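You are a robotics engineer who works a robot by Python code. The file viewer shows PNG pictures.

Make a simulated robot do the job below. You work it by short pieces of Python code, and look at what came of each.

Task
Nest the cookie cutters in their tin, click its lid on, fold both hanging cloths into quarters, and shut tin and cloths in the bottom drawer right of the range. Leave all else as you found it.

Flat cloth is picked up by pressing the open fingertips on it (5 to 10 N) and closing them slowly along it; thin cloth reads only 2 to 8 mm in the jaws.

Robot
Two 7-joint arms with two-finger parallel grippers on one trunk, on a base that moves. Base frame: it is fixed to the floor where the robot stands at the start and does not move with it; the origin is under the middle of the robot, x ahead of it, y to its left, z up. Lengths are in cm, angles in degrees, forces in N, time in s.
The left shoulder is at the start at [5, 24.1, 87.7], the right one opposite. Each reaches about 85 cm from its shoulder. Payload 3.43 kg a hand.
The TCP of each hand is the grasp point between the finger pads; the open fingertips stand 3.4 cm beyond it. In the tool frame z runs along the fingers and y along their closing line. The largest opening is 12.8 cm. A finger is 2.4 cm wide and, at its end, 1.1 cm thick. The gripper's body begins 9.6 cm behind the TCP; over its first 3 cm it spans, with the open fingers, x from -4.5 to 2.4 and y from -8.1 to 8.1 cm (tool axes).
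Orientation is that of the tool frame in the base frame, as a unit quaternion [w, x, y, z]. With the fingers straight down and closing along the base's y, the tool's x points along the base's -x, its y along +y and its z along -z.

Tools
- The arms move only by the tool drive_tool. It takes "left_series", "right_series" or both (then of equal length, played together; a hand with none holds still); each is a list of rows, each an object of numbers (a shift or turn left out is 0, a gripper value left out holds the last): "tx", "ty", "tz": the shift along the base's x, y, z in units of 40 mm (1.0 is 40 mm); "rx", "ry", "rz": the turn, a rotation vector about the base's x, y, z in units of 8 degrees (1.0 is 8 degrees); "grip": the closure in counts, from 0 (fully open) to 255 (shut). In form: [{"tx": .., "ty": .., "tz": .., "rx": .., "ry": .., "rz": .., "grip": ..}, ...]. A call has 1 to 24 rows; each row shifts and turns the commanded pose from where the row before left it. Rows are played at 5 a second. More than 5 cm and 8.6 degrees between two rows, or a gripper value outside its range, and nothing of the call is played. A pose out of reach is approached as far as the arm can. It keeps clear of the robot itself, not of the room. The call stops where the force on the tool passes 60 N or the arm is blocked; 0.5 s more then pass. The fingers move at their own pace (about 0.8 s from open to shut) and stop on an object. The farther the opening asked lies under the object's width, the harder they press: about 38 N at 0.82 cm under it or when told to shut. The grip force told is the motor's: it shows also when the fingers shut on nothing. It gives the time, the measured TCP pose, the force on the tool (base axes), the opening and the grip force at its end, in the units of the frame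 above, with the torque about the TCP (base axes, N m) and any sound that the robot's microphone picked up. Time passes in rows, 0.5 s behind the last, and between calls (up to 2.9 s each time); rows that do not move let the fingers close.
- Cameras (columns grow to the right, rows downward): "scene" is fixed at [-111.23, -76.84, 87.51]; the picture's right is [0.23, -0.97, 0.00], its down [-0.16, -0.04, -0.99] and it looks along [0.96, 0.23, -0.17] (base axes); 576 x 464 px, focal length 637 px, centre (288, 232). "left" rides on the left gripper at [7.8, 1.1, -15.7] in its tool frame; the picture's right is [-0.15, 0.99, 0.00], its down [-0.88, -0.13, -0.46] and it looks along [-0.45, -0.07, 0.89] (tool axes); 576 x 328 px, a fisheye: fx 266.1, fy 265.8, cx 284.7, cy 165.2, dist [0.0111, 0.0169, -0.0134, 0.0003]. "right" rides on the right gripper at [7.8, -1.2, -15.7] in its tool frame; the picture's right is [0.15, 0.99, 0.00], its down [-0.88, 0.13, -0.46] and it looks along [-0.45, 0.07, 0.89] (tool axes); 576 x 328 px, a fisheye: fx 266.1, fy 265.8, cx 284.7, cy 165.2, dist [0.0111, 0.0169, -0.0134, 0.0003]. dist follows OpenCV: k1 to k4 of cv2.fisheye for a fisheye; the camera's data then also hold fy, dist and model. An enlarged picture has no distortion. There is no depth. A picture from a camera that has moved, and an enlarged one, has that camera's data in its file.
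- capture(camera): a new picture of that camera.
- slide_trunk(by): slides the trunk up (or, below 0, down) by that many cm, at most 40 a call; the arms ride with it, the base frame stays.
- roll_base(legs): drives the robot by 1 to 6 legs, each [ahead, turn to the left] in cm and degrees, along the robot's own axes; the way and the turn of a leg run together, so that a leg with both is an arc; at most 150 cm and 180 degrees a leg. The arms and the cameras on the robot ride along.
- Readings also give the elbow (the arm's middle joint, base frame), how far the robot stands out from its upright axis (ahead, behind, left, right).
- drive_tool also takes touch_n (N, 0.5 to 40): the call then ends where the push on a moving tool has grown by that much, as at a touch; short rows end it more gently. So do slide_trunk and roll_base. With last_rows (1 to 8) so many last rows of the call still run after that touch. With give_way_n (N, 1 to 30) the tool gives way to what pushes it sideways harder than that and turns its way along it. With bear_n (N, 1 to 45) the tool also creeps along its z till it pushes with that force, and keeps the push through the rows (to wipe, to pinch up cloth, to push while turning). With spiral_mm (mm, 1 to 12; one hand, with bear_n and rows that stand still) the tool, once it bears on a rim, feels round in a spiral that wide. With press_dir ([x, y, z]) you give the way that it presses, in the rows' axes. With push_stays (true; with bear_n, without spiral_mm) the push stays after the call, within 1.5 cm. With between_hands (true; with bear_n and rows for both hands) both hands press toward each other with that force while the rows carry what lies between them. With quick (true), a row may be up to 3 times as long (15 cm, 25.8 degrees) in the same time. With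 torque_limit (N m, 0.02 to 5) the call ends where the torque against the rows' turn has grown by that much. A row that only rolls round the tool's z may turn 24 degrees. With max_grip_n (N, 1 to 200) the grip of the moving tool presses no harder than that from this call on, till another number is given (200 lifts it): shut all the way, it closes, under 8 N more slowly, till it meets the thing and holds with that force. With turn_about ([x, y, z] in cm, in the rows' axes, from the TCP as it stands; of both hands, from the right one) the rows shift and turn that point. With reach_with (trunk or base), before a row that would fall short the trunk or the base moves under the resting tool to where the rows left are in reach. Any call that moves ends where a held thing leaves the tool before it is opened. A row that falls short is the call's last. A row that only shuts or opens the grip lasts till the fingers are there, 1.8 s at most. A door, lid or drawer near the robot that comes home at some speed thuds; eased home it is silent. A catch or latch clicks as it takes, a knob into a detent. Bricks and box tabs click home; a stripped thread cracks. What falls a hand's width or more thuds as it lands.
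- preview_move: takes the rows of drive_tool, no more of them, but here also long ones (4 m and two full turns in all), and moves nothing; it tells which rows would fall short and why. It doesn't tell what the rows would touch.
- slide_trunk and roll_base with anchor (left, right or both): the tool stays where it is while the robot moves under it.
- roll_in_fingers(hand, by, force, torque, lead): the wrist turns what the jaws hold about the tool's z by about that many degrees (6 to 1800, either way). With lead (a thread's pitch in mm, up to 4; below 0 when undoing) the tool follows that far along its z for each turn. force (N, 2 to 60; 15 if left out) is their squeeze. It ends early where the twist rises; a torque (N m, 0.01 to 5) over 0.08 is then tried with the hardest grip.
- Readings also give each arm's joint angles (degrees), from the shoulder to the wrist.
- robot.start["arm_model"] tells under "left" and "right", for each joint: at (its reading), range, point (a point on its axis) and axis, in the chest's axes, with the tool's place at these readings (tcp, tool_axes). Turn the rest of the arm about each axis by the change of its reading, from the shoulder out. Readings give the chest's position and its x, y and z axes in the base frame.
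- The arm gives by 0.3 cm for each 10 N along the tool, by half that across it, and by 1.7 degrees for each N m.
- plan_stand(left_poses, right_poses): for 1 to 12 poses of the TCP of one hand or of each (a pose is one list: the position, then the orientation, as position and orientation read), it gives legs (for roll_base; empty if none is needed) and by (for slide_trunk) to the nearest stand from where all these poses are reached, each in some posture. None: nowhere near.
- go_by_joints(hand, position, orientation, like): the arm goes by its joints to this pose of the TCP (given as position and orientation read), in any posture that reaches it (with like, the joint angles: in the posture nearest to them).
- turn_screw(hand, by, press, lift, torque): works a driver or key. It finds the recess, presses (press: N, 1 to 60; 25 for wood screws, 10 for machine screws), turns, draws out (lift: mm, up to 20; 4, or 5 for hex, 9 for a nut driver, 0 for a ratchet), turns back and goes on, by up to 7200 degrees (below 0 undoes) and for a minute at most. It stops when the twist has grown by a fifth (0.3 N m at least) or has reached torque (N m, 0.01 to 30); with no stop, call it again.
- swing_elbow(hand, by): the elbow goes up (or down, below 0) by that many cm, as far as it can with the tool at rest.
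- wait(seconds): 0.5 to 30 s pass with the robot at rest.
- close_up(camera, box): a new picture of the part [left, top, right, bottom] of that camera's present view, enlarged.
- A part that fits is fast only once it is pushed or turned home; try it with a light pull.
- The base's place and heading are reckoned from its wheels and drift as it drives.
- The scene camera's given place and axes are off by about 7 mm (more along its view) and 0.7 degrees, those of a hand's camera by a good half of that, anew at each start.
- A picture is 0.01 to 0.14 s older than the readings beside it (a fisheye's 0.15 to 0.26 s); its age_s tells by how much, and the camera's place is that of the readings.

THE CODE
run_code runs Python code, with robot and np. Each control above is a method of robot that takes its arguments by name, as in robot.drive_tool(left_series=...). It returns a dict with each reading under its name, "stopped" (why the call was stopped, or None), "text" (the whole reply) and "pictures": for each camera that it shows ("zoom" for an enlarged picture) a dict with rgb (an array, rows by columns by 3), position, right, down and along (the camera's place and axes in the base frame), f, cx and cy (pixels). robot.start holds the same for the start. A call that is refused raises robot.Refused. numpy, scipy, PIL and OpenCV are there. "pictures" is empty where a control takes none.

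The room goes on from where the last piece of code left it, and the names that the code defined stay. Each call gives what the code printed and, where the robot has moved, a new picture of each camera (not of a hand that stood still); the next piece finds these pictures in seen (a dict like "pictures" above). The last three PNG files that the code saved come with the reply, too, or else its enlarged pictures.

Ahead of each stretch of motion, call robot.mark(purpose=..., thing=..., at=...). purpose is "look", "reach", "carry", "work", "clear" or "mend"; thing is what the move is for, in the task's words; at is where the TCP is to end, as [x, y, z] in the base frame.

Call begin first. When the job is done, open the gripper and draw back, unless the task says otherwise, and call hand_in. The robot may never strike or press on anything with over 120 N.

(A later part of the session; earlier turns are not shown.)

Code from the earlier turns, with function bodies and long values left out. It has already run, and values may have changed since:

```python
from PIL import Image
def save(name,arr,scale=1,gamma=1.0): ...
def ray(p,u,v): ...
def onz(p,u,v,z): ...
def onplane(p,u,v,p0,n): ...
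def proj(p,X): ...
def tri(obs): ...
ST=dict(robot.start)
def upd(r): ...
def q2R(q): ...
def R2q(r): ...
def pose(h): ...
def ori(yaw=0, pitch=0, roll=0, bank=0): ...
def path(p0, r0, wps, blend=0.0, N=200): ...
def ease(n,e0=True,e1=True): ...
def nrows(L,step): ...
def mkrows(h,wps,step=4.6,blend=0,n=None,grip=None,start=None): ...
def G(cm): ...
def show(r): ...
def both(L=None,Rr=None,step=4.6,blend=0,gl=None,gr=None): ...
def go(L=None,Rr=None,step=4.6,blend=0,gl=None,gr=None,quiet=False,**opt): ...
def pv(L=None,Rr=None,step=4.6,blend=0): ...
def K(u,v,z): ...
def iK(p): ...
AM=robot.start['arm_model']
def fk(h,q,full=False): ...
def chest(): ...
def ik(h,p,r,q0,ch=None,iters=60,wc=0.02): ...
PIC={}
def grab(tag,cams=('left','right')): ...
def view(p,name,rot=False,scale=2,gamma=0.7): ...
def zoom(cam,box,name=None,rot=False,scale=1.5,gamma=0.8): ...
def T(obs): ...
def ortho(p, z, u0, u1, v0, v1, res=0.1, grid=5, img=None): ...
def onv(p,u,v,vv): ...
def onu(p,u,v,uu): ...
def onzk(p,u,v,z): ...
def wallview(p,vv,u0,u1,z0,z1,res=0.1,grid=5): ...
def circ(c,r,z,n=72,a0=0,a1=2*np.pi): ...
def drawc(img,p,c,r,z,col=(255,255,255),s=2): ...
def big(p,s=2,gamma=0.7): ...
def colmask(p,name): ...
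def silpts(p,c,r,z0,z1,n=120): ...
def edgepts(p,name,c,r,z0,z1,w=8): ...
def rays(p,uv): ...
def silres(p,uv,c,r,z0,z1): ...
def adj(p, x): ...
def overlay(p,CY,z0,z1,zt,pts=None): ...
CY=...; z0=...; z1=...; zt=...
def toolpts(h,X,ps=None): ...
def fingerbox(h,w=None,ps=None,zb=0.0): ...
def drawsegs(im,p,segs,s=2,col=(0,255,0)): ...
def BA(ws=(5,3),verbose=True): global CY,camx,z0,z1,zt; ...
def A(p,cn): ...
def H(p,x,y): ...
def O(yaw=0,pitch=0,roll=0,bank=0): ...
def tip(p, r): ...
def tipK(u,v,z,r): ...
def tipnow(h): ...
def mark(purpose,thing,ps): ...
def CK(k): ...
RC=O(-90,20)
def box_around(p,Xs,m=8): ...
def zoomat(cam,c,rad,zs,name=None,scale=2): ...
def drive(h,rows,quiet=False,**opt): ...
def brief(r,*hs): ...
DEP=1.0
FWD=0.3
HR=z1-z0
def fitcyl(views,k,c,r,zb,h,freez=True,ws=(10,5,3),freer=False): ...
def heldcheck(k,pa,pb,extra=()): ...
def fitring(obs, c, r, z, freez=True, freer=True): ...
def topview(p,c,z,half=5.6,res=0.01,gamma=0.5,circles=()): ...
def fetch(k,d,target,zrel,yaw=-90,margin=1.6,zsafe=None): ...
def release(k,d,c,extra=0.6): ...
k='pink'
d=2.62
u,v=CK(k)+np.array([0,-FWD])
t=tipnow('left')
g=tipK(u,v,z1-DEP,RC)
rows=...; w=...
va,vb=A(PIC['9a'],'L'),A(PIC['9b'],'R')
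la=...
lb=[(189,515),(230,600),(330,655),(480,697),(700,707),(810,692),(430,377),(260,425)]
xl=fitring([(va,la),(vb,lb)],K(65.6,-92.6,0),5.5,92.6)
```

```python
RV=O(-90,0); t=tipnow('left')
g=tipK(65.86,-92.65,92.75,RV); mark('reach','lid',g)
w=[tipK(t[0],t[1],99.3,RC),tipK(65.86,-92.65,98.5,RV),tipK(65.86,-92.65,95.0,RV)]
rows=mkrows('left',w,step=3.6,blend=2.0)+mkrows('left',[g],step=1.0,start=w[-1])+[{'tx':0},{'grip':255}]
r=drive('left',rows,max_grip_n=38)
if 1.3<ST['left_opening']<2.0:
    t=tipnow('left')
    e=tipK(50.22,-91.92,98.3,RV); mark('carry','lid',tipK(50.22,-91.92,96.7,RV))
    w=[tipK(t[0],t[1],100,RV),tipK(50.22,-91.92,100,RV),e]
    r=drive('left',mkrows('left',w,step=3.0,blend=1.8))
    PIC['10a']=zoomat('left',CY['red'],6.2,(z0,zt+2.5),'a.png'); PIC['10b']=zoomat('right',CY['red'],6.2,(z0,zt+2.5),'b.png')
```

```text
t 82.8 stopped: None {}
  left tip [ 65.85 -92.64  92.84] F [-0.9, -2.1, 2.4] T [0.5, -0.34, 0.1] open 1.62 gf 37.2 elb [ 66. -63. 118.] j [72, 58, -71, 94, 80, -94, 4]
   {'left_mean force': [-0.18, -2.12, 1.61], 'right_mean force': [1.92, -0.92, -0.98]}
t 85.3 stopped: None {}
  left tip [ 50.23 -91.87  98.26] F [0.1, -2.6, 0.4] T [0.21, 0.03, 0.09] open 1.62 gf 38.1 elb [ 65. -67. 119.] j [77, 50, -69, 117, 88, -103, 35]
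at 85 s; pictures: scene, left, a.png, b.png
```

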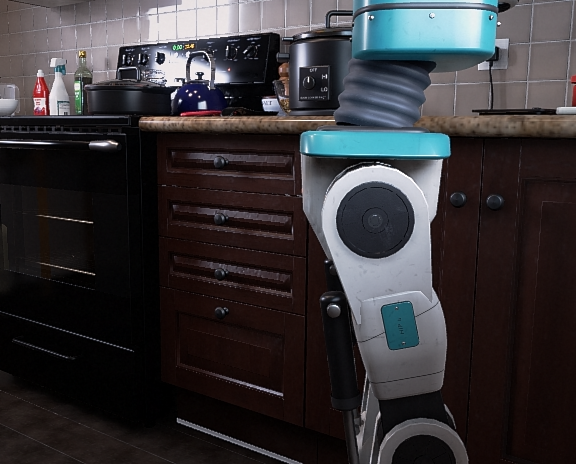

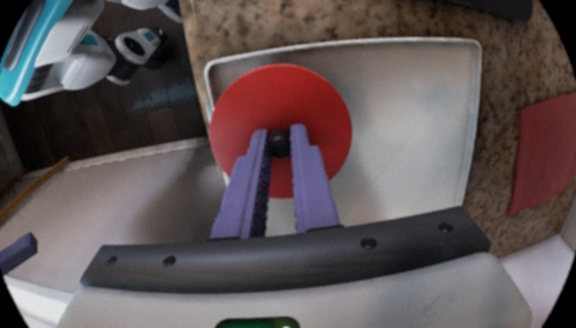

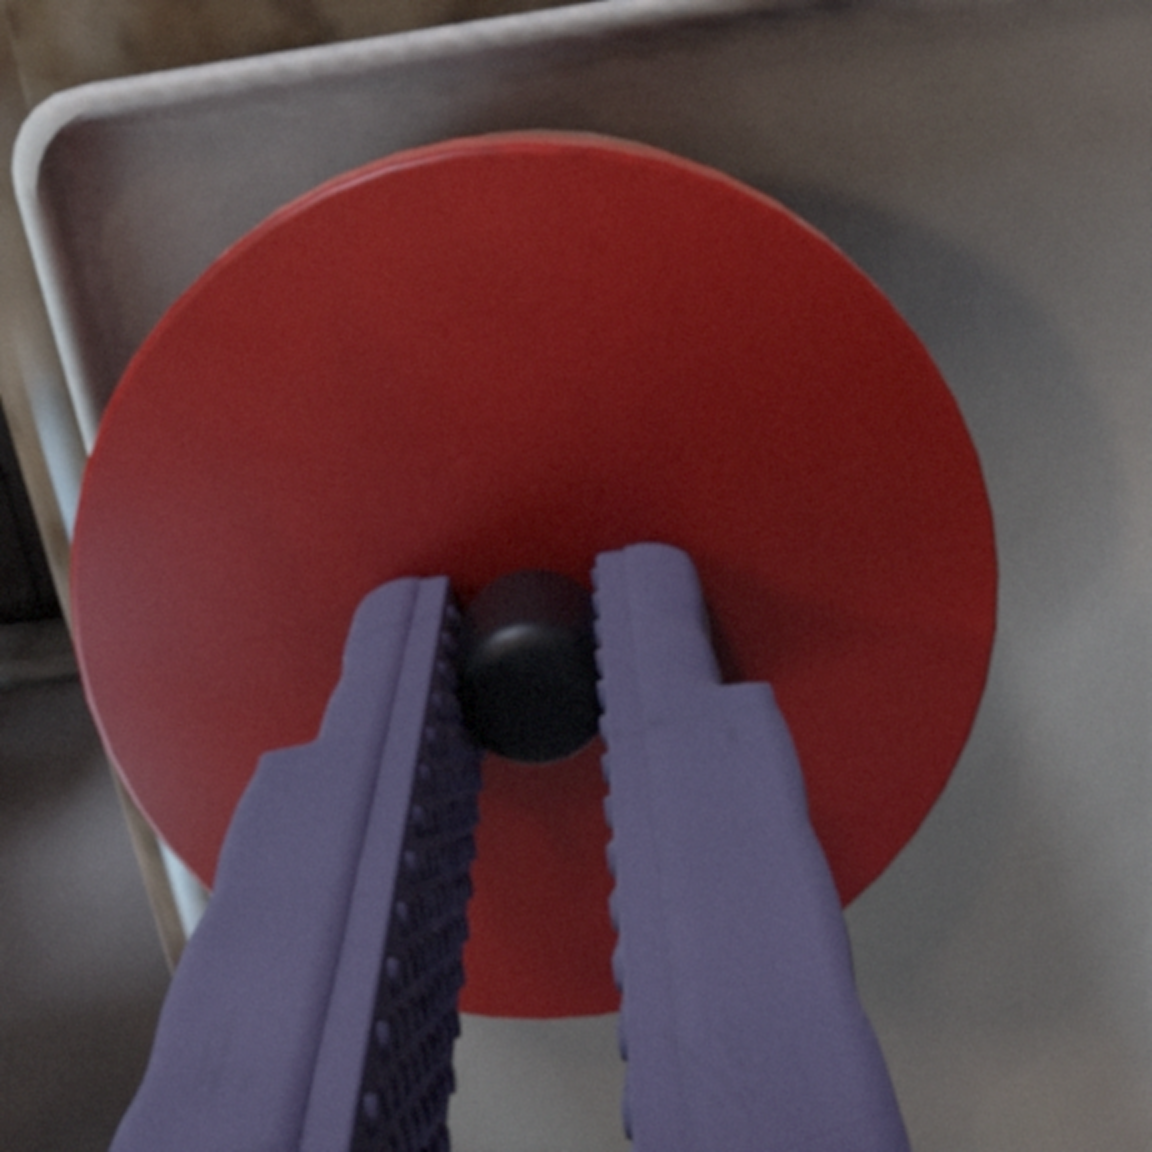

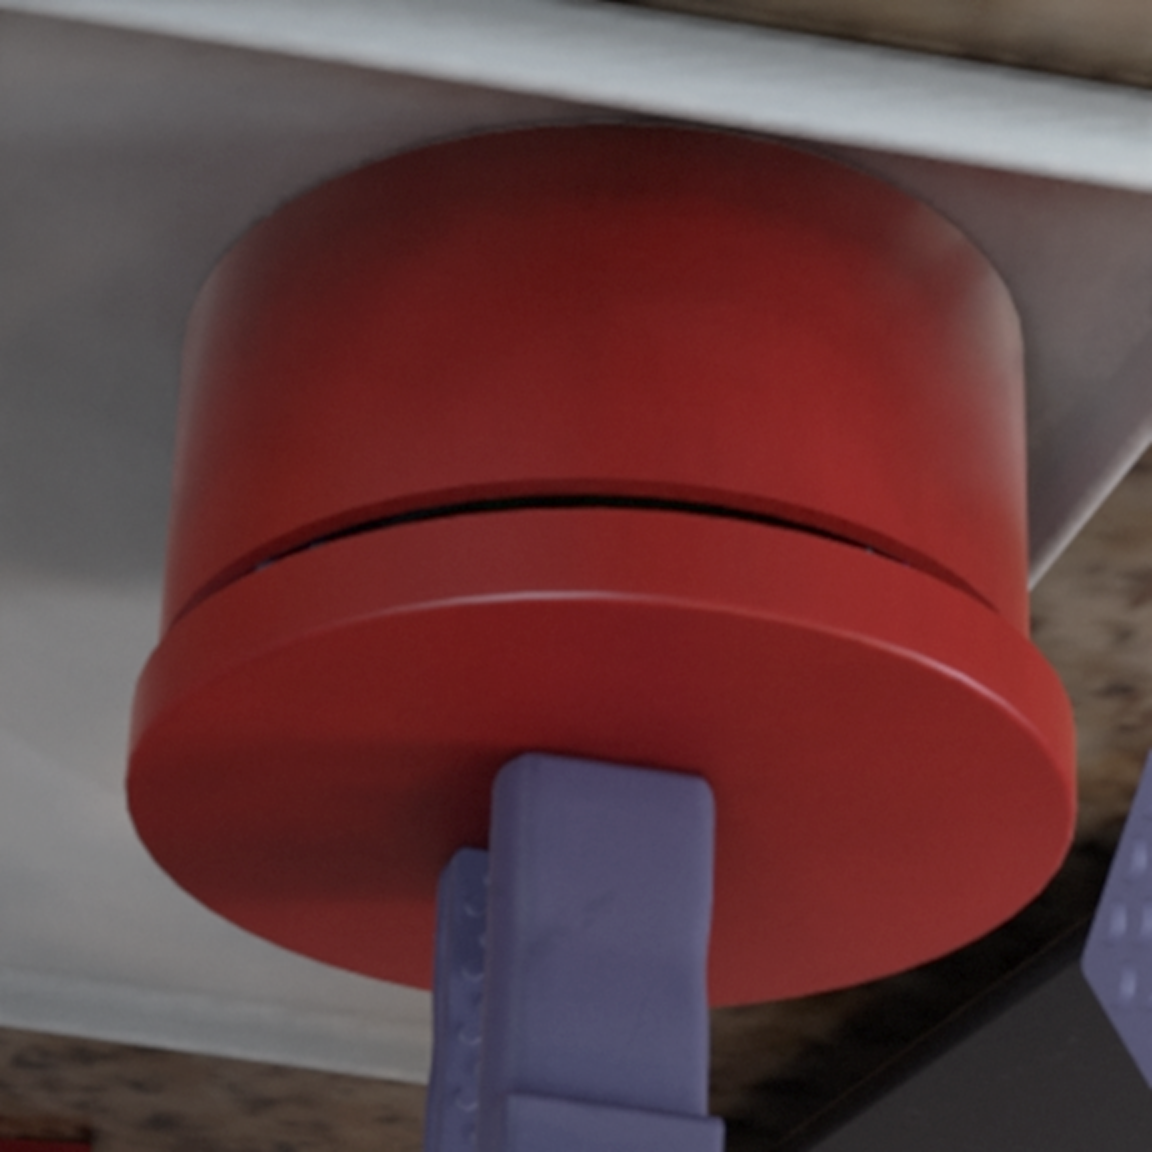

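```python
va,vb=A(PIC['10a'],'L'),A(PIC['10b'],'R')
la=[(72,590),(105,410),(200,280),(400,162),(530,143),(700,172),(870,278),(965,420),(997,580),(965,750),(850,905),(540,1018),(200,875),(110,750)]
lb=[(127,780),(170,875),(300,955),(420,988),(740,1003),(900,970),(1030,895),(1075,810),(560,596),(400,611),(930,660),(1010,710)]
x=fitring([(va,la),(vb,lb)],CY['red'],5.6,98.0)
x=fitring([(va,la)],CY['red'],5.6,98.0,False)
x=fitring([(vb,lb)],CY['red'],5.6,98.0,False)
for p,nm in((vb,'b.png'),):
    im=big(p); c=K(50.21,-91.92,0); drawc(im,p,c,5.2,zt); drawc(im,p,c,5.2,z0); drawc(im,p,c,5.58,98.0,(0,255,255)); drawc(im,p,c,5.58,96.93,(0,255,0)); Image.fromarray(im).save(nm)
```

```text
[ 50.24 -91.73  98.01] d 11.15 res [ 0.06  0.08  0.03  0.04  0.04  0.04  0.04  0.01 -0.02  0.01  0.01  0.01 -0.01  0.04  0.05 -0.    0.01 -0.05 -0.05 -0.03 -0.1  -0.05 -0.06 -0.03 -0.05 -0.09
  0.   -0.01]
[ 50.22 -91.71  98.  ] d 11.2 res [ 0.01  0.03 -0.02 -0.01  0.    0.    0.01 -0.01 -0.03  0.01  0.01  0.   -0.04  0.    0.    0.  ]
[ 50.27 -91.77  98.  ] d 11.09 res [ 0.05 -0.01  0.01 -0.04 -0.    0.02 -0.03  0.03 -0.02 -0.01  0.02 -0.02 -0.   -0.02]
at 85 s; pictures: b.png
```

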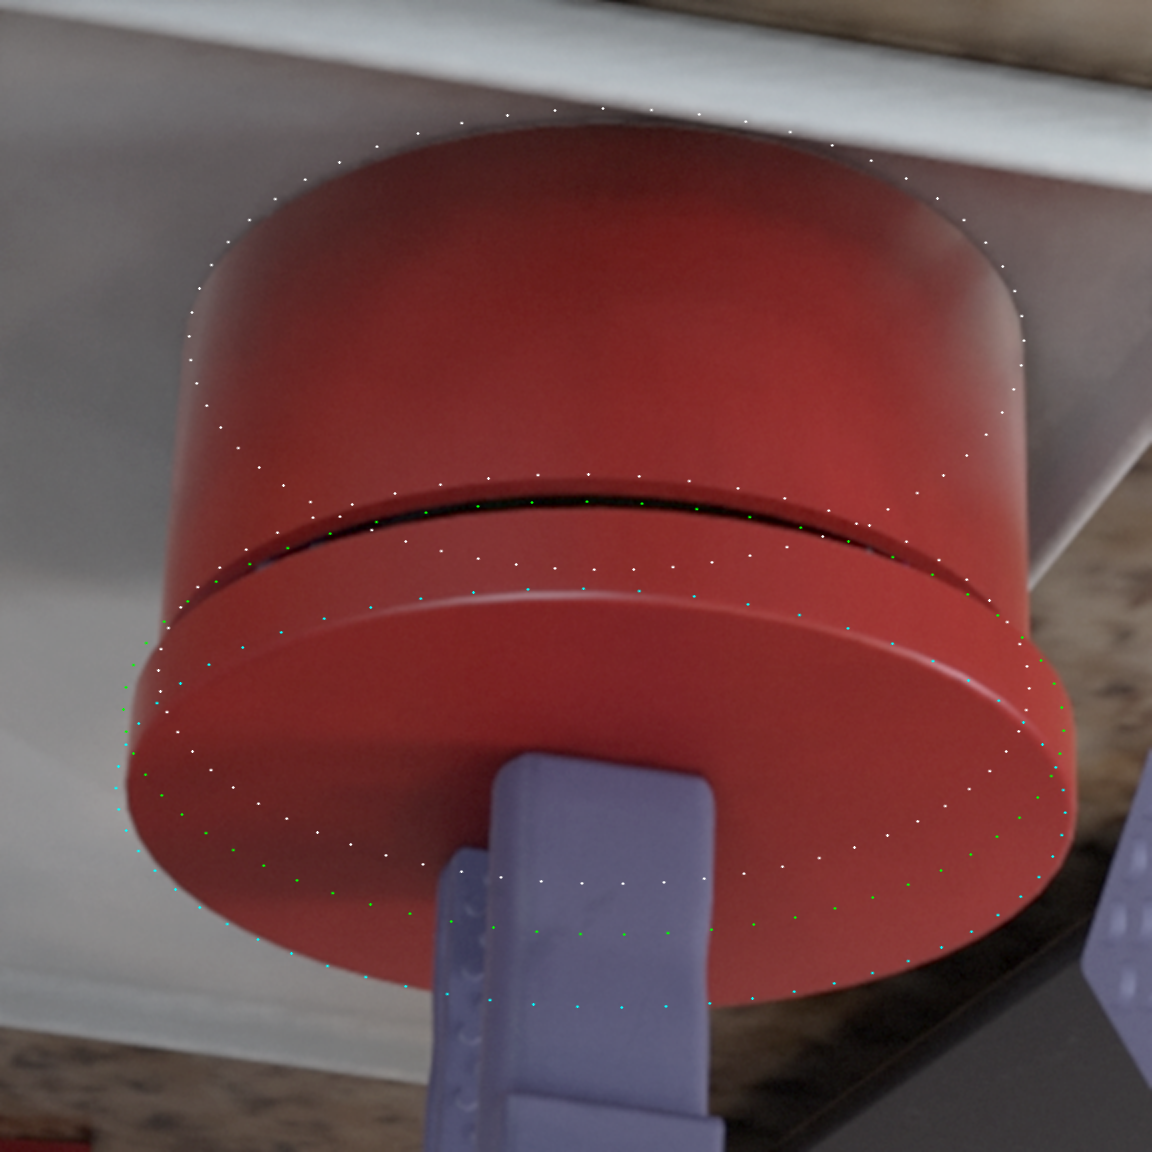

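```python
t=tipnow('left'); mark('work','lid',tipK(50.21,-92.0,96.8,RV))
d=(K(-0.02,-0.14,-0.4))/4
rows=[dict(tx=d[0],ty=d[1],tz=d[2])]+[{'tx':0}]*9
r=drive('left',rows,bear_n=30)
print(r['text'])
PIC['11b']=zoomat('right',CY['red'],6.2,(z0,zt+2.5),'b.png')
```

```text
t 87.4 stopped: None {'heard': 'snap'}
  left tip [ 50.18 -92.1   96.81] F [2.4, 2.0, 30.2] T [0.41, -0.08, 0.02] open 1.62 gf 37.7 elb [ 65. -67. 118.] j [75, 50, -70, 117, 85, -102, 34]
   {'left_mean force': [1.98, 1.26, 22.69], 'right_mean force': [1.2, 0.44, -0.36], 'heard': 'snap'}
clock: 87.4
left_position: [14.57, -103.85, 100.21]
left_orientation: [0.002, 0.822, 0.569, -0.001]
left_ft_force: [2.4, 2.0, 30.2]
left_mean force: [1.98, 1.26, 22.69]
left_ft_torque: [0.41, -0.08, 0.02]
left_opening: 1.62
left_grip_force: 37.7
left_joint angles: [75.1, 50.3, -70.2, 116.6, 85.1, -101.5, 34.3]
left_elbow: [37.6, -85.4, 117.9]
right_position: [-8.94, -103.29, 110.09]
right_orientation: [0.337, 0.167, 0.925, -0.06]
right_ft_force: [1.2, 0.5, -0.4]
right_mean force: [1.2, 0.44, -0.36]
right_ft_torque: [-0.06, 0.01, -0.09]
right_opening: 12.82
right_grip_force: 0.1
right_joint angles: [-53.3, 137.2, 65.9, 137.7, 83.7, -38.9, 41.6]
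right_elbow: [-52.0, -99.1, 136.3]
left joints allow a turn about the tool's z of: [200.0, -140.0]
trunk travel left (down, up): [-39.8, 0.3]
robot x, y, heading: [-12.3, -67.85, -80.5]
stands out: [46.0, 28.0, 53.0, 51.0]
chest position: [-12.83, -67.42, 122.67]
chest axes: [[0.1622, -0.9868, 0.0024], [0.9868, 0.1622, 0.0007], [-0.0011, 0.0023, 1.0]]
heard: snap
at 87 s; pictures: scene, left, b.png
```

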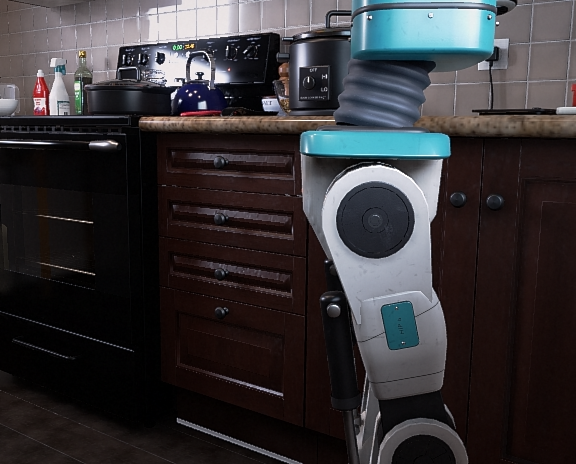

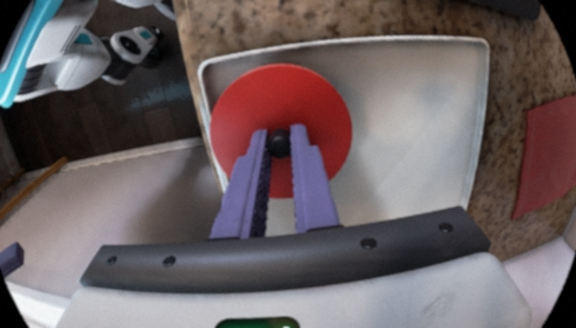

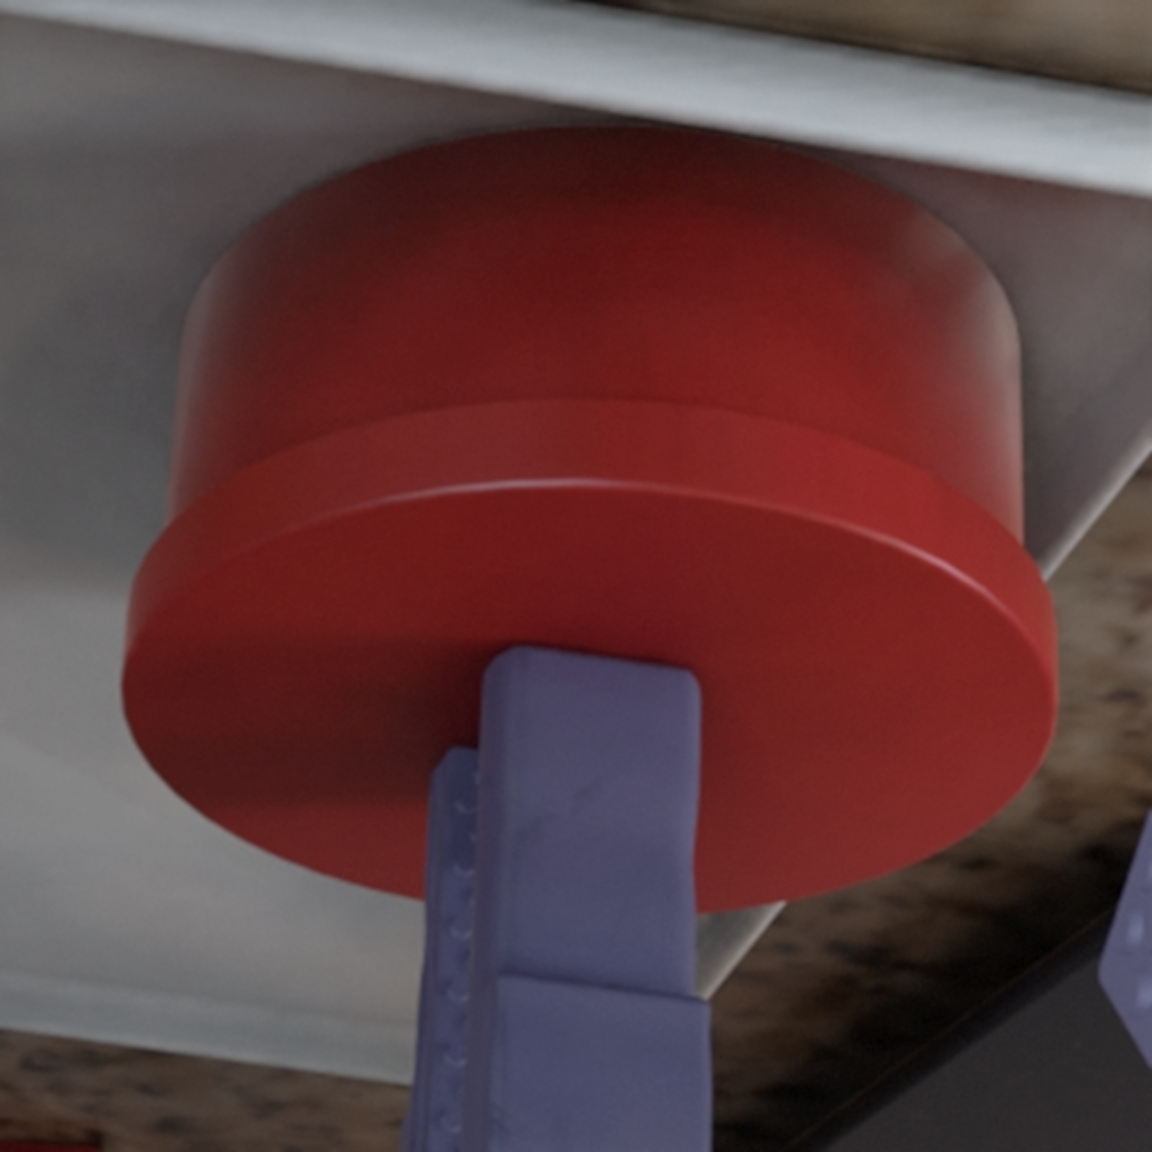

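```python
zo=A(PIC['2z1'],'R')
old={}
for k in('red','green','blue','teal','yellow'):
    c=CY[k]; best=None
    xh,n,e=fitcyl([zo],k,K(*(iK([c[0],c[1],0])[:2]+[0.5,-1.0]),0),c[2],z0,(zt if k=='red' else z1)-z0,freez=False,ws=(20,10,5,3))
    old[k]=xh; print(k,iK(xh[:3]),iK([c[0],c[1],0])-iK([xh[0],xh[1],0]),n,e)
dlt=np.mean([CY[k][:2]-old[k][:2] for k in old],0); print(iK([*dlt,0]))
p=A(PIC['2R'],'R'); p['position']=p['position']+np.array([*dlt,0])
save('a.png',ortho(p,91.2,35,115,-130,-30,0.09,10))
p=A(PIC['2z3'],'R'); p['position']=p['position']+np.array([*dlt,0])
save('b.png',ortho(p,91.2,35,105,-100,-20,0.08,5))
```

```text
red [ 50.57 -93.63  91.5 ] [-0.19  1.83  0.  ] [105] 0.52
green [  48.64 -105.33   91.5 ] [-0.14  1.88  0.  ] [107] 0.55
blue [  49.33 -115.51   91.5 ] [-0.15  1.93  0.  ] [95] 0.4
teal [  66.97 -105.82   91.5 ] [-0.12  1.94  0.  ] [100] 0.44
yellow [  59.68 -108.51   91.5 ] [-0.22  1.96  0.  ] [85] 0.32
[-0.16  1.91  0.  ]
at 87 s; pictures: a.png, b.png
```

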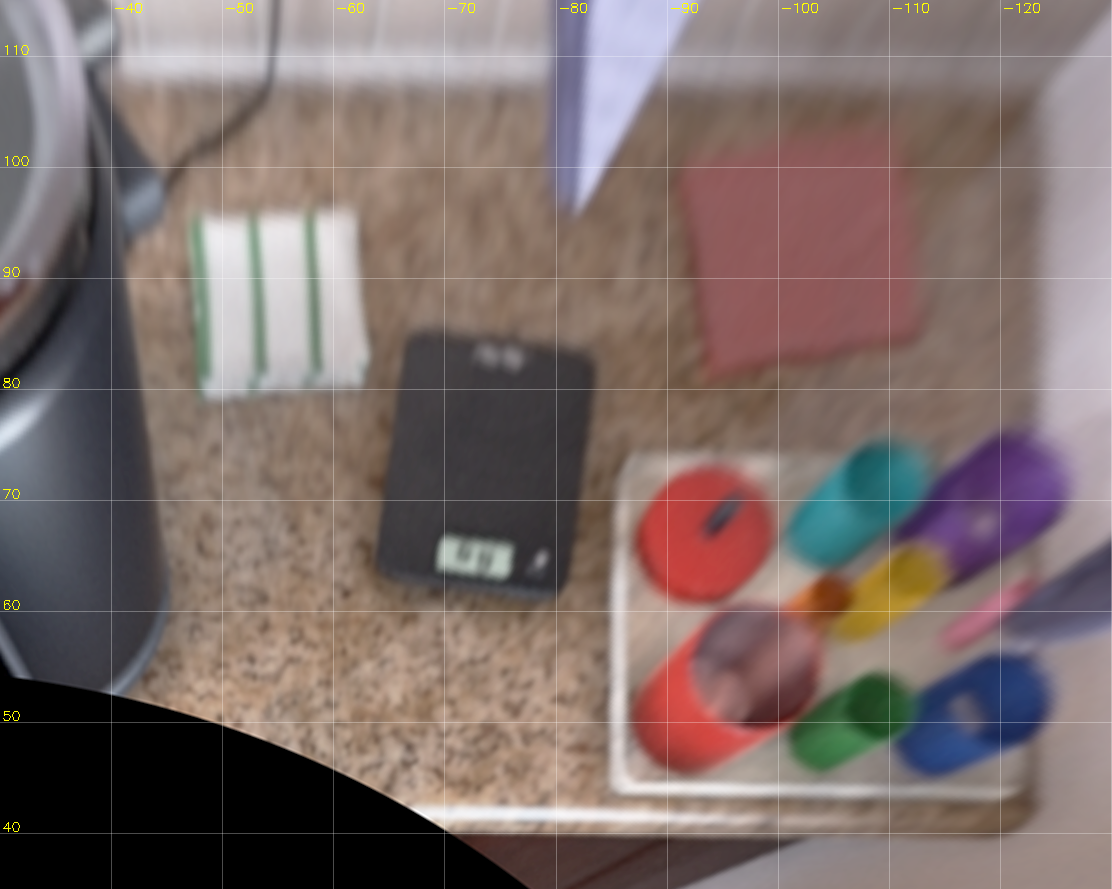

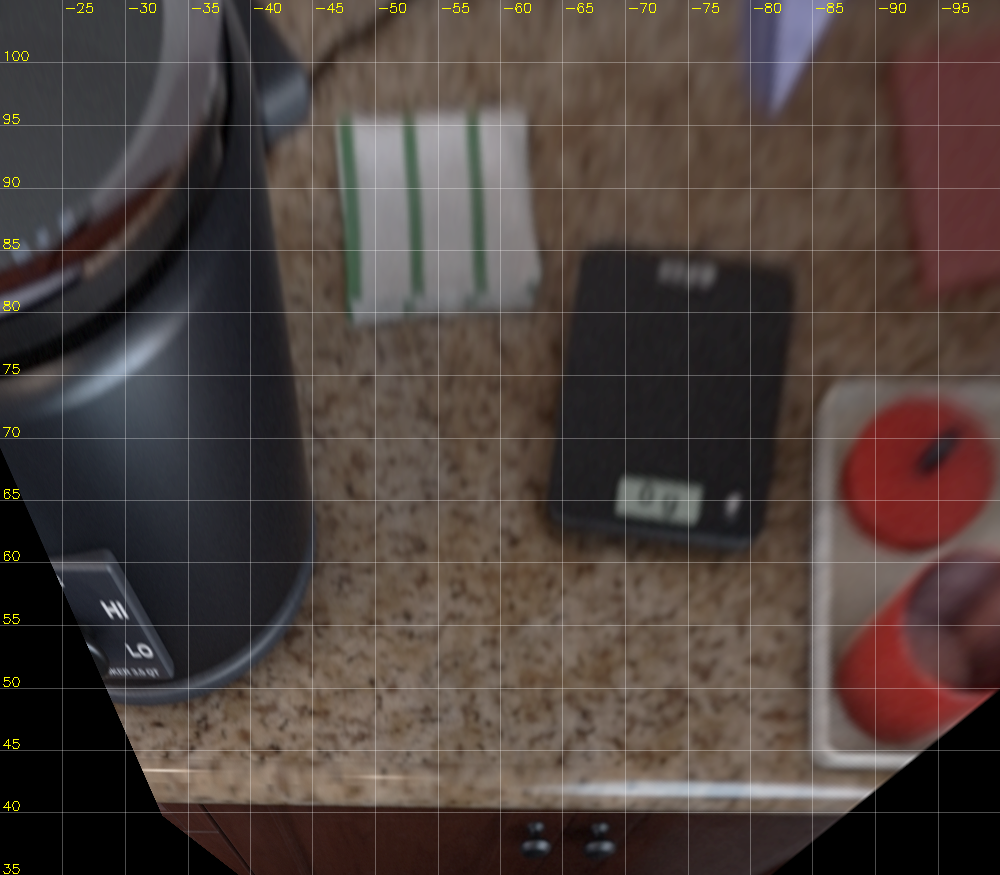

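```python
t=tipnow('left'); mark('work','lid',tipK(t[0],t[1],t[2]+2,RV))
r=drive('left',mkrows('left',[tipK(t[0],t[1],t[2]+2.0,RV)],step=0.7))
PIC['12b']=zoomat('right',CY['red'],6.2,(z0,zt+2.5),'b.png')
```

```text
t 88.5 stopped: None {}
  left tip [ 50.21 -92.11  97.4 ] F [0.4, -1.8, -3.7] T [0.12, 0.02, -0.01] open 1.62 gf 38.2 elb [ 65. -67. 118.] j [76, 50, -70, 117, 86, -102, 35]
at 88 s; pictures: scene, left, b.png
```

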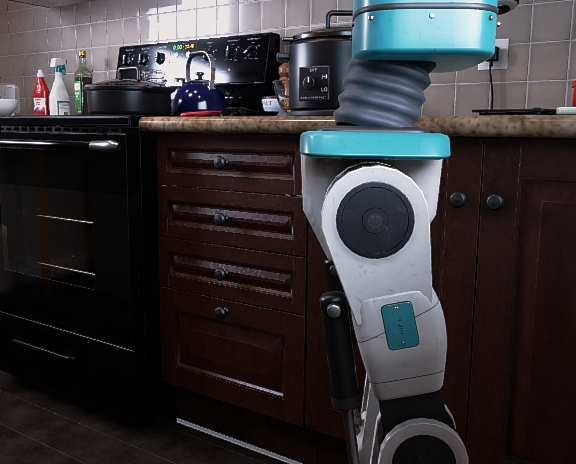

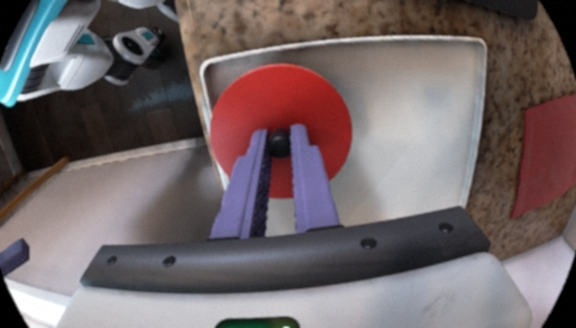

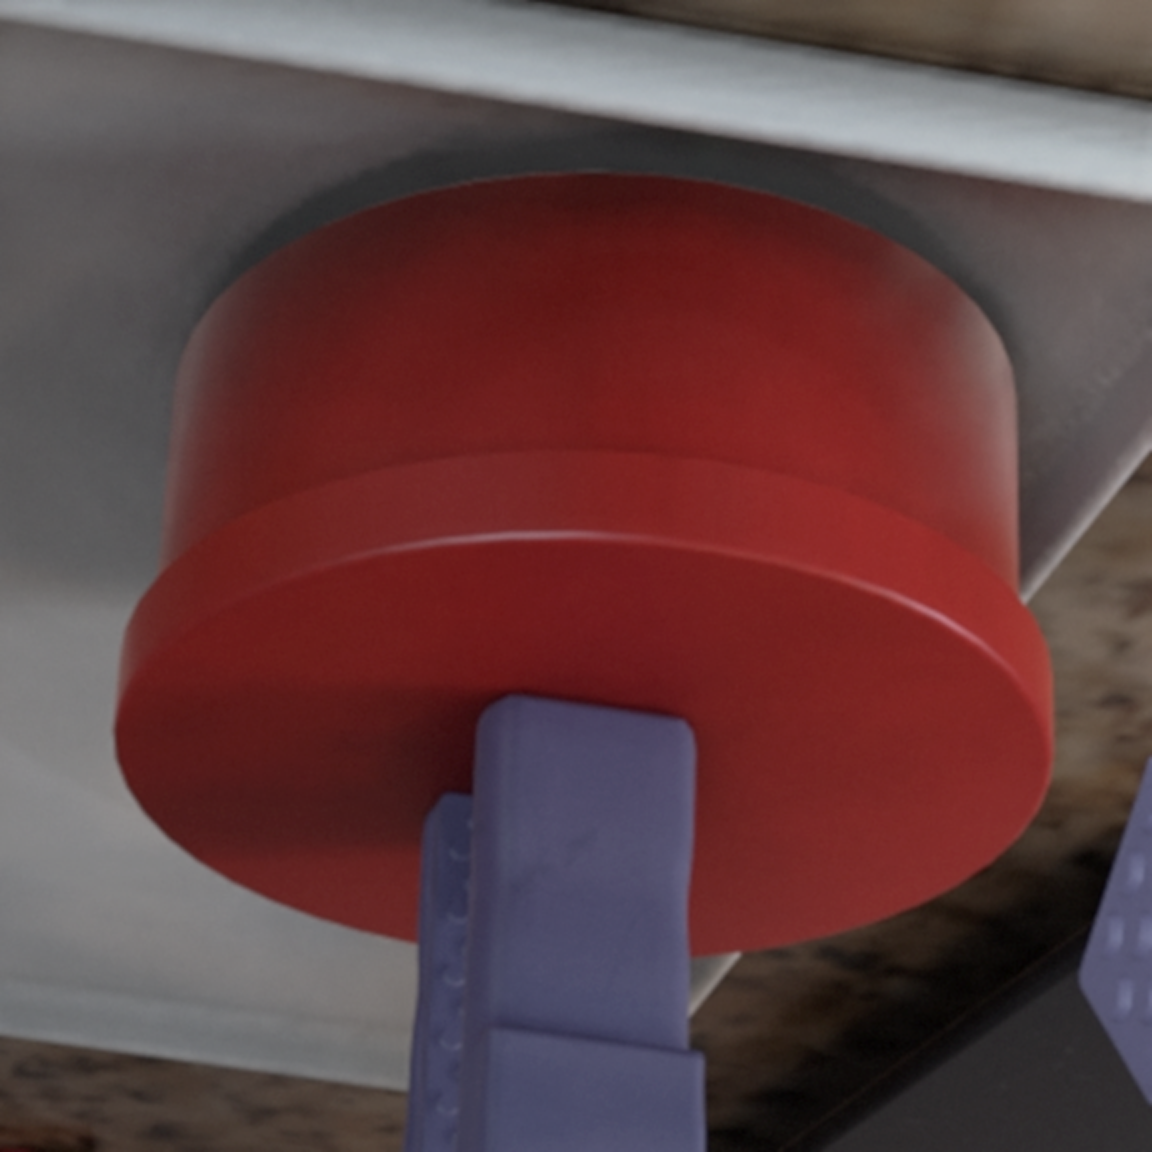

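```python
t=tipnow('left'); e=tipK(58.3,-92.5,96.8,RV); mark('carry','tin',e)
w=[tipK(t[0]+1.5,t[1],98.0,RV),tipK(57.6,-92.5,98.0,RV),tipK(58.3,-92.5,97.3,RV)]
rows=mkrows('left',w,step=2.0,blend=1.0)+mkrows('left',[e],step=0.3,start=w[-1])+[{'tx':0}]
r=drive('left',rows)
TIN=tipnow('left').copy()
mark('clear','tin',pose('left'))
r=drive('left',[{'grip':G(5.0)}])
```

```text
t 90.6 stopped: None {}
  left tip [ 58.29 -92.49  96.87] F [-1.4, 0.1, -3.0] T [0.04, -0.54, 0.04] open 1.62 gf 38.1 elb [ 66. -64. 118.] j [75, 56, -68, 106, 84, -101, 18]
t 91.3 stopped: None {}
  left tip [ 58.31 -92.49  96.88] F [-1.5, 0.0, -0.7] T [0.04, -0.56, 0.04] open 4.93 gf 0.0 elb [ 66. -64. 118.] j [75, 56, -68, 106, 84, -101, 18]
   {'left_mean force': [-1.48, 0.05, -1.33], 'right_mean force': [2.02, -0.27, 0.46]}
at 91 s; pictures: scene, left
```

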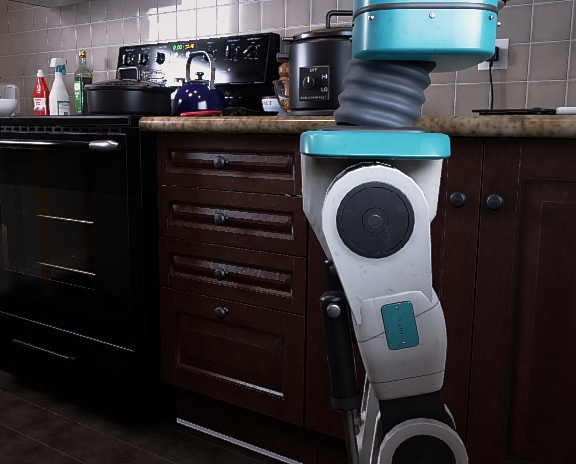

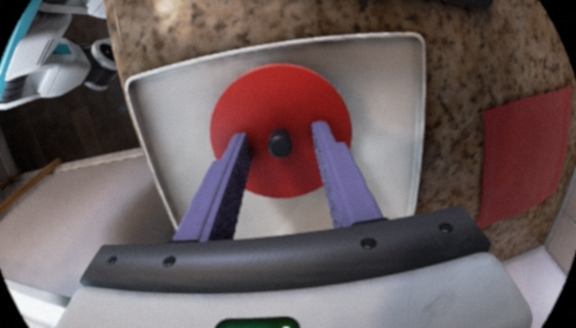

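```python
def OL(yaw,pitch): return O(yaw,pitch,90)
def OR(yaw,pitch): return O(yaw,pitch,-90)
hd=np.radians(ST['robot x, y, heading'][2]); fwd=np.array([np.cos(hd),np.sin(hd),0])
sh=lambda w,d=11: [(p+fwd*d,r) for p,r in w]
Lw=[tipK(39.5,-110,110,OL(-90,120))]; Rw=[tipK(21.5,-110,110,OR(-90,120))]
pv(sh(Lw),None); pv(None,sh(Rw))
def solutions(h,ps,ch=None,n=60,seed=0):
    rs=np.random.RandomState(seed); rng=np.array(AM[h]['range']); out=[]
    for i in range(n):
        q,e1,e2,pts=ik(h,ps[0],ps[1],rs.uniform(rng[:,0],rng[:,1]),ch,iters=50,wc=0.005)
        if e1<0.1 and e2<0.5: out.append((q,pts))
    return out
c,C=chest(); chG=(c-fwd*11,C)
for h,w in(('left',Lw),('right',Rw)):
    so=solutions(h,w[0],chG,40); so.sort(key=lambda s:s[1][3][2])
    print(h)
    for q,pts in so: print('  ',q.round(0),iK(pts[3]).round(0))
```

```text
20 rows: every row is in reach
18 rows: right hand would fall short: row 5, 6, 7, 8, 9, 10, 11, 12, 13, 14, 15, 16, 17 (row 5: joint 1, 2 at its end (1 is at the shoulder); short by 1.0 cm and 8.0 degrees; another posture of the arm reaches the last pose; with reach_with the robot looks for a place from which the rows are in reach)
left
   [ 10.  -2. -15.  91. 148. -23. 128.] [ 32. -58.  93.]
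   [ 11.   1. -19.  91. -22.  21. -59.] [ 34. -57.  93.]
   [  9.  -8.  -9.  91. -50.  27. -39.] [ 29. -59.  93.]
   [  8. -14.  -3.  91. -61.  32. -33.] [ 26. -60.  93.]
   [ 15.   9. -28.  91.  11.  20. -85.] [ 38. -57.  93.]
   [  8. -16.  -1.  91. 116. -34. 149.] [ 26. -60.  93.]
   [ 15.  10. -29.  91.  15.  21. -88.] [ 39. -57.  94.]
   [ 16.  11. -30.  91.  19.  21. -91.] [ 39. -57.  94.]
   [  8. -20.   3.  91. -70.  38. -28.] [ 24. -61.  94.]
   [  23.   21.  -45.   91.   53.   28. -116.] [ 45. -57.  96.]
   [  25.   22.  -47.   91.   56.   30. -118.] [ 45. -57.  97.]
   [  25.   22.  -47.   91.   57.   30. -118.] [ 46. -57.  97.]
   [  28.   25.  -53.   91. -116.  -34.   58.] [ 47. -58.  98.]
   [  31.   26.  -57.   91.   69.   36. -124.] [ 48. -58.  99.]
   [  31.   27.  -57.   91. -111.  -37.   56.] [ 48. -58.  99.]
   [  38.   30.  -67.   91. -102.  -43.   53.] [ 50. -59. 101.]
   [ 57.  32. -94.  91. -85. -60.  52.] [ 54. -63. 108.]
   [  57.   32.  -94.   91.   95.   61. -128.] [ 54. -63. 108.]
   [ 59.  32. -97.  91. -83. -62.  52.] [ 54. -63. 109.]
   [  63.   32. -102.   91.   99.   65. -128.] [ 55. -64. 110.]
   [  78.   26. -125.   91.  -67.  -80.   57.] [ 54. -69. 116.]
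right
   [   7.   -3.  -42.   95. -116.  -69.   -2.] [ -7. -78.  92.]
   [   4.   -7.  -38.   95. -121.  -64.    1.] [ -6. -75.  92.]
   [   3.   -8.  -37.   95. -122.  -63.    1.] [ -6. -75.  92.]
   [  10.    0.  -46.   95. -111.  -73.   -4.] [ -7. -80.  92.]
   [  -2.  -15.  -29.   95. -134.  -56.    8.] [ -4. -71.  93.]
   [  -2.  -15.  -29.   95. -134.  -56.    8.] [ -4. -71.  93.]
   [  -3.  -17.  -27.   95.   43.   55. -170.] [ -3. -70.  93.]
   [  -5.  -21.  -24.   95.   36.   52. -166.] [ -2. -68.  94.]
   [  -5.  -22.  -23.   95.   35.   51. -165.] [ -2. -68.  94.]
   [  -5.  -22.  -23.   95.   35.   51. -165.] [ -2. -68.  94.]
   [  -5.  -22.  -23.   95.   35.   51. -165.] [ -2. -68.  94.]
   [  -5.  -22.  -23.   95.   35.   51. -165.] [ -2. -68.  94.]
   [  -5.  -22.  -23.   95.   35.   51. -165.] [ -2. -68.  94.]
   [  -5.  -22.  -23.   95.   35.   51. -165.] [ -2. -68.  94.]
   [ 26.  11. -67.  95. -92. -93.  -8.] [ -8. -89.  95.]
   [ 29.  12. -70.  95. -89. -96.  -8.] [ -8. -91.  96.]
   [  39.   14.  -81.   95.  -80. -106.   -7.] [ -7. -94.  99.]
at 91 s; pictures: scene
```

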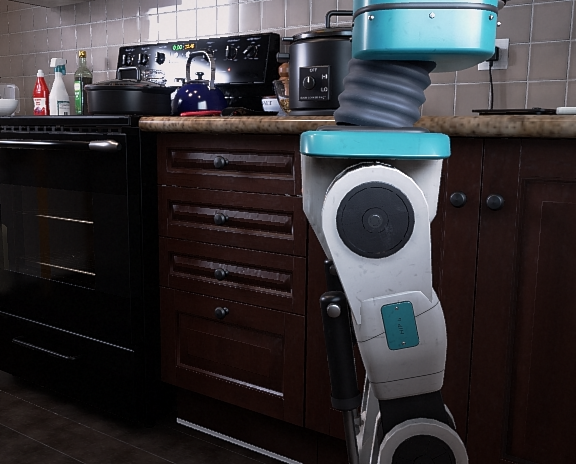

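```python
def simj(h,qa,qb,ch,n=10):
    c,C=ch
    for t in np.linspace(0,1,n+1):
        q=np.array(qa)*(1-t)+np.array(qb)*t; tc,Rm,pts,axs=fk(h,q,True)
        f=lambda x: iK(C@x+c).round(0)
        print(round(t,1),'tip',f(tc+3.4*Rm[:,2]),'wrist',f(pts[5]),'elbow',f(pts[3]),'robotframe wrist',pts[5].round(0))
qn=ST['right_joint angles']
q,e1,e2,pts=ik('right',*Rw[0],[26,11,-67,95,-92,-93,-8],chG,wc=0.0); print(q)
simj('right',qn,q,chG)
for ps in [tipK(18,-98,103,OR(-70,60)),tipK(15,-100,100,OR(-75,70))]:
    so=solutions('right',ps,chG,40); so.sort(key=lambda s:s[1][3][2]); print()
    for q,pts in so[::2]: print('  ',q.round(0),iK(pts[3]).round(0))
```

```text
[ 26.34  11.02 -66.68  94.96 -92.01 -93.03  -8.02]
0.0 tip [ 25. -90. 107.] wrist [  7. -91. 128.] elbow [ -19. -102.  136.] robotframe wrist [ 29. -15.   5.]
0.1 tip [  20. -108.  110.] wrist [  3. -97. 128.] elbow [-26. -99. 135.] robotframe wrist [ 32. -23.   5.]
0.2 tip [   9. -122.  112.] wrist [  -3. -103.  127.] elbow [-32. -97. 132.] robotframe wrist [ 34. -30.   4.]
0.3 tip [  -3. -130.  111.] wrist [  -9. -106.  123.] elbow [-36. -94. 127.] robotframe wrist [ 34. -37.   0.]
0.4 tip [ -14. -133.  108.] wrist [ -13. -108.  117.] elbow [-38. -91. 121.] robotframe wrist [ 33. -42.  -5.]
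0.5 tip [ -19. -133.  102.] wrist [ -14. -108.  110.] elbow [-38. -89. 114.] robotframe wrist [ 33. -43. -12.]
0.6 tip [ -19. -132.   97.] wrist [ -12. -107.  103.] elbow [-35. -89. 107.] robotframe wrist [ 33. -40. -19.]
0.7 tip [ -13. -130.   94.] wrist [  -5. -104.   98.] elbow [-30. -88. 102.] robotframe wrist [ 34. -33. -25.]
0.8 tip [  -2. -126.   95.] wrist [   4. -100.   95.] elbow [-24. -89.  98.] robotframe wrist [ 35. -23. -28.]
0.9 tip [  11. -120.  101.] wrist [ 13. -94.  94.] elbow [-16. -89.  95.] robotframe wrist [ 34. -12. -28.]
1.0 tip [  22. -110.  110.] wrist [ 22. -87.  97.] elbow [ -8. -89.  95.] robotframe wrist [ 32.  -1. -26.]


   [ -5.  10. -58. 140. 117.  91. 138.] [-16. -75.  92.]
   [-18.   0. -50. 140. 112.  76. 131.] [-15. -67.  93.]
   [   9.   17.  -68.  140.  -57. -105.  -34.] [-16. -83.  93.]
   [  11.   18.  -69.  140.  -56. -107.  -32.] [-16. -84.  93.]
   [-25.  -6. -47. 140. -70. -67. -52.] [-14. -62.  94.]
   [-34. -14. -43. 140. 109.  55. 123.] [-12. -57.  97.]
   [-39. -20. -42. 140. 108.  48. 120.] [-10. -54. 100.]
   [ 110.  -12. -136.  140. -128.  113.  -96.] [  9. -96. 132.]
   [ 113.  -15. -137.  140. -126.  110.  -93.] [ 10. -94. 133.]
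at 91 s; pictures: none, as the robot has not moved
```

```python
def pvq(h,w,blend=6):
    rows=mkrows(h,w,4.6,blend)
    n=len(rows)
    if n>24: rows=mkrows(h,w,4.6,blend,n=24)
    try:
        r=robot.preview_move(**{h+'_series':rows}); return n,r['text']
    except robot.Refused as e: return n,'refused '+str(e)
def wr(u,v,z,r):  # pose from wrist position
    return (K(u,v,z)+r.apply([0,0,23.6]),r)
import time
t0=time.time()
for wp in [(10,-95,110),(0,-100,110),(0,-100,100),(-8,-102,108),(-8,-102,120),(5,-98,100),(10,-92,100),(-15,-100,105)]:
    for nm,rr in (('a',O(0,30)),('b',O(-30,20,-20)),('c',O(-60,45,-70))):
        w=sh([wr(*wp,rr),Rw[0]])
        n,tx=pvq('right',w); print(wp,nm,n,tx[:170])
print(time.time()-t0)
```

```text
(10, -95, 110) a 22 right hand would fall short: row 5, 6, 7, 8, 9, 10, 11, 12, 13, 14, 15, 16, 17, 18, 19, 20, 21 (row 5: joint 1, 2 at its end (1 is at the shoulder); short by 2.8 cm and 2
(10, -95, 110) b 22 right hand would fall short: row 5, 6, 7, 8, 9, 10, 11, 12, 13, 14, 15, 16, 17, 18, 19, 20, 21 (row 5: joint 1, 2 at its end (1 is at the shoulder); short by 0.4 cm and 1
(10, -95, 110) c 18 right hand would fall short: row 6, 7, 8, 9, 10, 11, 12, 13, 14, 15, 16, 17, 18 (row 6: joint 1, 2 at its end (1 is at the shoulder); short by 2.2 cm and 5.0 degrees; ano
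(0, -100, 110) a 23 right hand would fall short: row 11, 12, 13, 14, 15, 16, 17, 18, 19, 20, 21, 22, 23 (row 11: joint 1, 2 at its end (1 is at the shoulder); short by 0.9 cm and 5.0 degrees
(0, -100, 110) b 23 right hand would fall short: row 11, 12, 13, 14, 15, 16, 17, 18, 19, 20, 21, 22, 23 (row 11: joint 1, 2 at its end (1 is at the shoulder); short by 0.8 cm and 4.0 degrees
(0, -100, 110) c 19 right hand would fall short: row 10, 11, 12, 13, 14, 15, 16, 17, 18, 19 (row 10: joint 1, 2 at its end (1 is at the shoulder); short by 0.7 cm and 3.0 degrees; another po
(0, -100, 100) a 25 right hand would fall short: row 7, 8, 9, 11, 12, 13, 14, 15, 16, 17, 18, 19, 20, 21, 22, 23, 24 (row 7: joint 1, 2 at its end (1 is at the shoulder); short by 3.1 cm and
(0, -100, 100) b 25 right hand would fall short: row 8, 9, 10, 11, 12, 13, 14, 15, 16, 17, 18, 19, 20, 21, 22, 23, 24 (row 8: joint 1, 2 at its end (1 is at the shoulder); short by 3.3 cm an
(0, -100, 100) c 21 right hand would fall short: row 8, 9, 10, 11, 12, 13, 14, 15, 16, 17, 18, 19, 20, 21 (row 8: joint 1, 2 at its end (1 is at the shoulder); short by 0.9 cm and 1.0 degree
(-8, -102, 108) a 24 right hand would fall short: row 13, 14, 15, 16, 17, 18, 19, 20, 21, 22, 23, 24 (row 13: joint 1, 2, 4 at its end (1 is at the shoulder); short by 0.3 cm and 2.0 degrees;
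(-8, -102, 108) b 24 right hand would fall short: row 14, 15, 16, 17, 18, 19, 20, 21, 22, 23, 24 (row 14: joint 1, 2 at its end (1 is at the shoulder); short by 2.1 cm and 8.0 degrees; anothe
(-8, -102, 108) c 21 right hand would fall short: row 13, 14, 15, 16, 17, 18, 19, 20, 21 (row 13: joint 1, 2 at its end (1 is at the shoulder); short by 2.1 cm and 6.0 degrees; another postur
(-8, -102, 120) a 23 right hand would fall short: row 9, 10, 11, 12, 13, 14, 15, 16, 17, 18, 19, 20, 21, 22 (row 9: joint 4 at its end (1 is at the shoulder); short by 0.6 cm and 4.0 degrees;
(-8, -102, 120) b 23 right hand would fall short: row 11, 12, 13, 14, 15, 16, 17, 20, 21, 22, 23 (row 11: joint 4 at its end (1 is at the shoulder); short by 1.6 cm and 7.0 degrees; another p
(-8, -102, 120) c 20 right hand would fall short: row 14, 15, 16, 17, 18, 19, 20 (row 14: joint 1, 2 at its end (1 is at the shoulder); short by 2.2 cm and 8.0 degrees; another posture of the
(5, -98, 100) a 24 right hand would fall short: row 6, 7, 8, 9, 11, 12, 13, 14, 15, 16, 17, 18, 19, 20, 21, 22, 23, 24 (row 6: joint 1, 2 at its end (1 is at the shoulder); short by 4.2 cm 
(5, -98, 100) b 24 right hand would fall short: row 6, 7, 8, 9, 10, 11, 12, 13, 14, 15, 16, 17, 18, 19, 20, 21, 22, 23, 24 (row 6: joint 1, 2 at its end (1 is at the shoulder); short by 0.6
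(5, -98, 100) c 20 right hand would fall short: row 7, 8, 9, 10, 11, 12, 13, 14, 15, 16, 17, 18, 19, 20 (row 7: joint 1, 2 at its end (1 is at the shoulder); short by 3.8 cm and 5.0 degrees
(10, -92, 100) a 24 right hand would fall short: row 4, 5, 6, 7, 8, 9, 10, 11, 12, 13, 14, 15, 16, 17, 18, 19, 20, 21, 22, 23 (row 4: joint 1, 2 at its end (1 is at the shoulder); short by 1
(10, -92, 100) b 24 right hand would fall short: row 5, 6, 7, 8, 9, 10, 11, 12, 13, 14, 15, 16, 17, 18, 19, 20, 21, 22, 23, 24 (row 5: joint 1, 2 at its end (1 is at the shoulder); short by 
(10, -92, 100) c 19 right hand would fall short: row 5, 6, 7, 8, 9, 10, 11, 12, 13, 14, 15, 16, 17, 18, 19 (row 5: joint 1, 2 at its end (1 is at the shoulder); short by 3.8 cm and 6.0 degre
(-15, -100, 105) a 26 right hand would fall short: row 12, 13, 14, 15, 16, 17, 18, 19, 20, 21, 22, 23, 24 (row 12: joint 4 at its end (1 is at the shoulder); short by 1.4 cm and 5.0 degrees; a
(-15, -100, 105) b 26 right hand would fall short: row 4, 13, 14, 15, 16, 17, 18, 19, 20, 21, 22, 23, 24 (row 4: joint 4 at its end (1 is at the shoulder); short by 2.5 cm and 1.0 degrees; ano
(-15, -100, 105) c 22 right hand would fall short: row 4, 14, 15, 16, 17, 18, 19, 20, 21, 22 (row 4: joint 4 at its end (1 is at the shoulder); short by 1.1 cm and 1.0 degrees; another posture
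2.9140403270721436
at 91 s; pictures: scene
```

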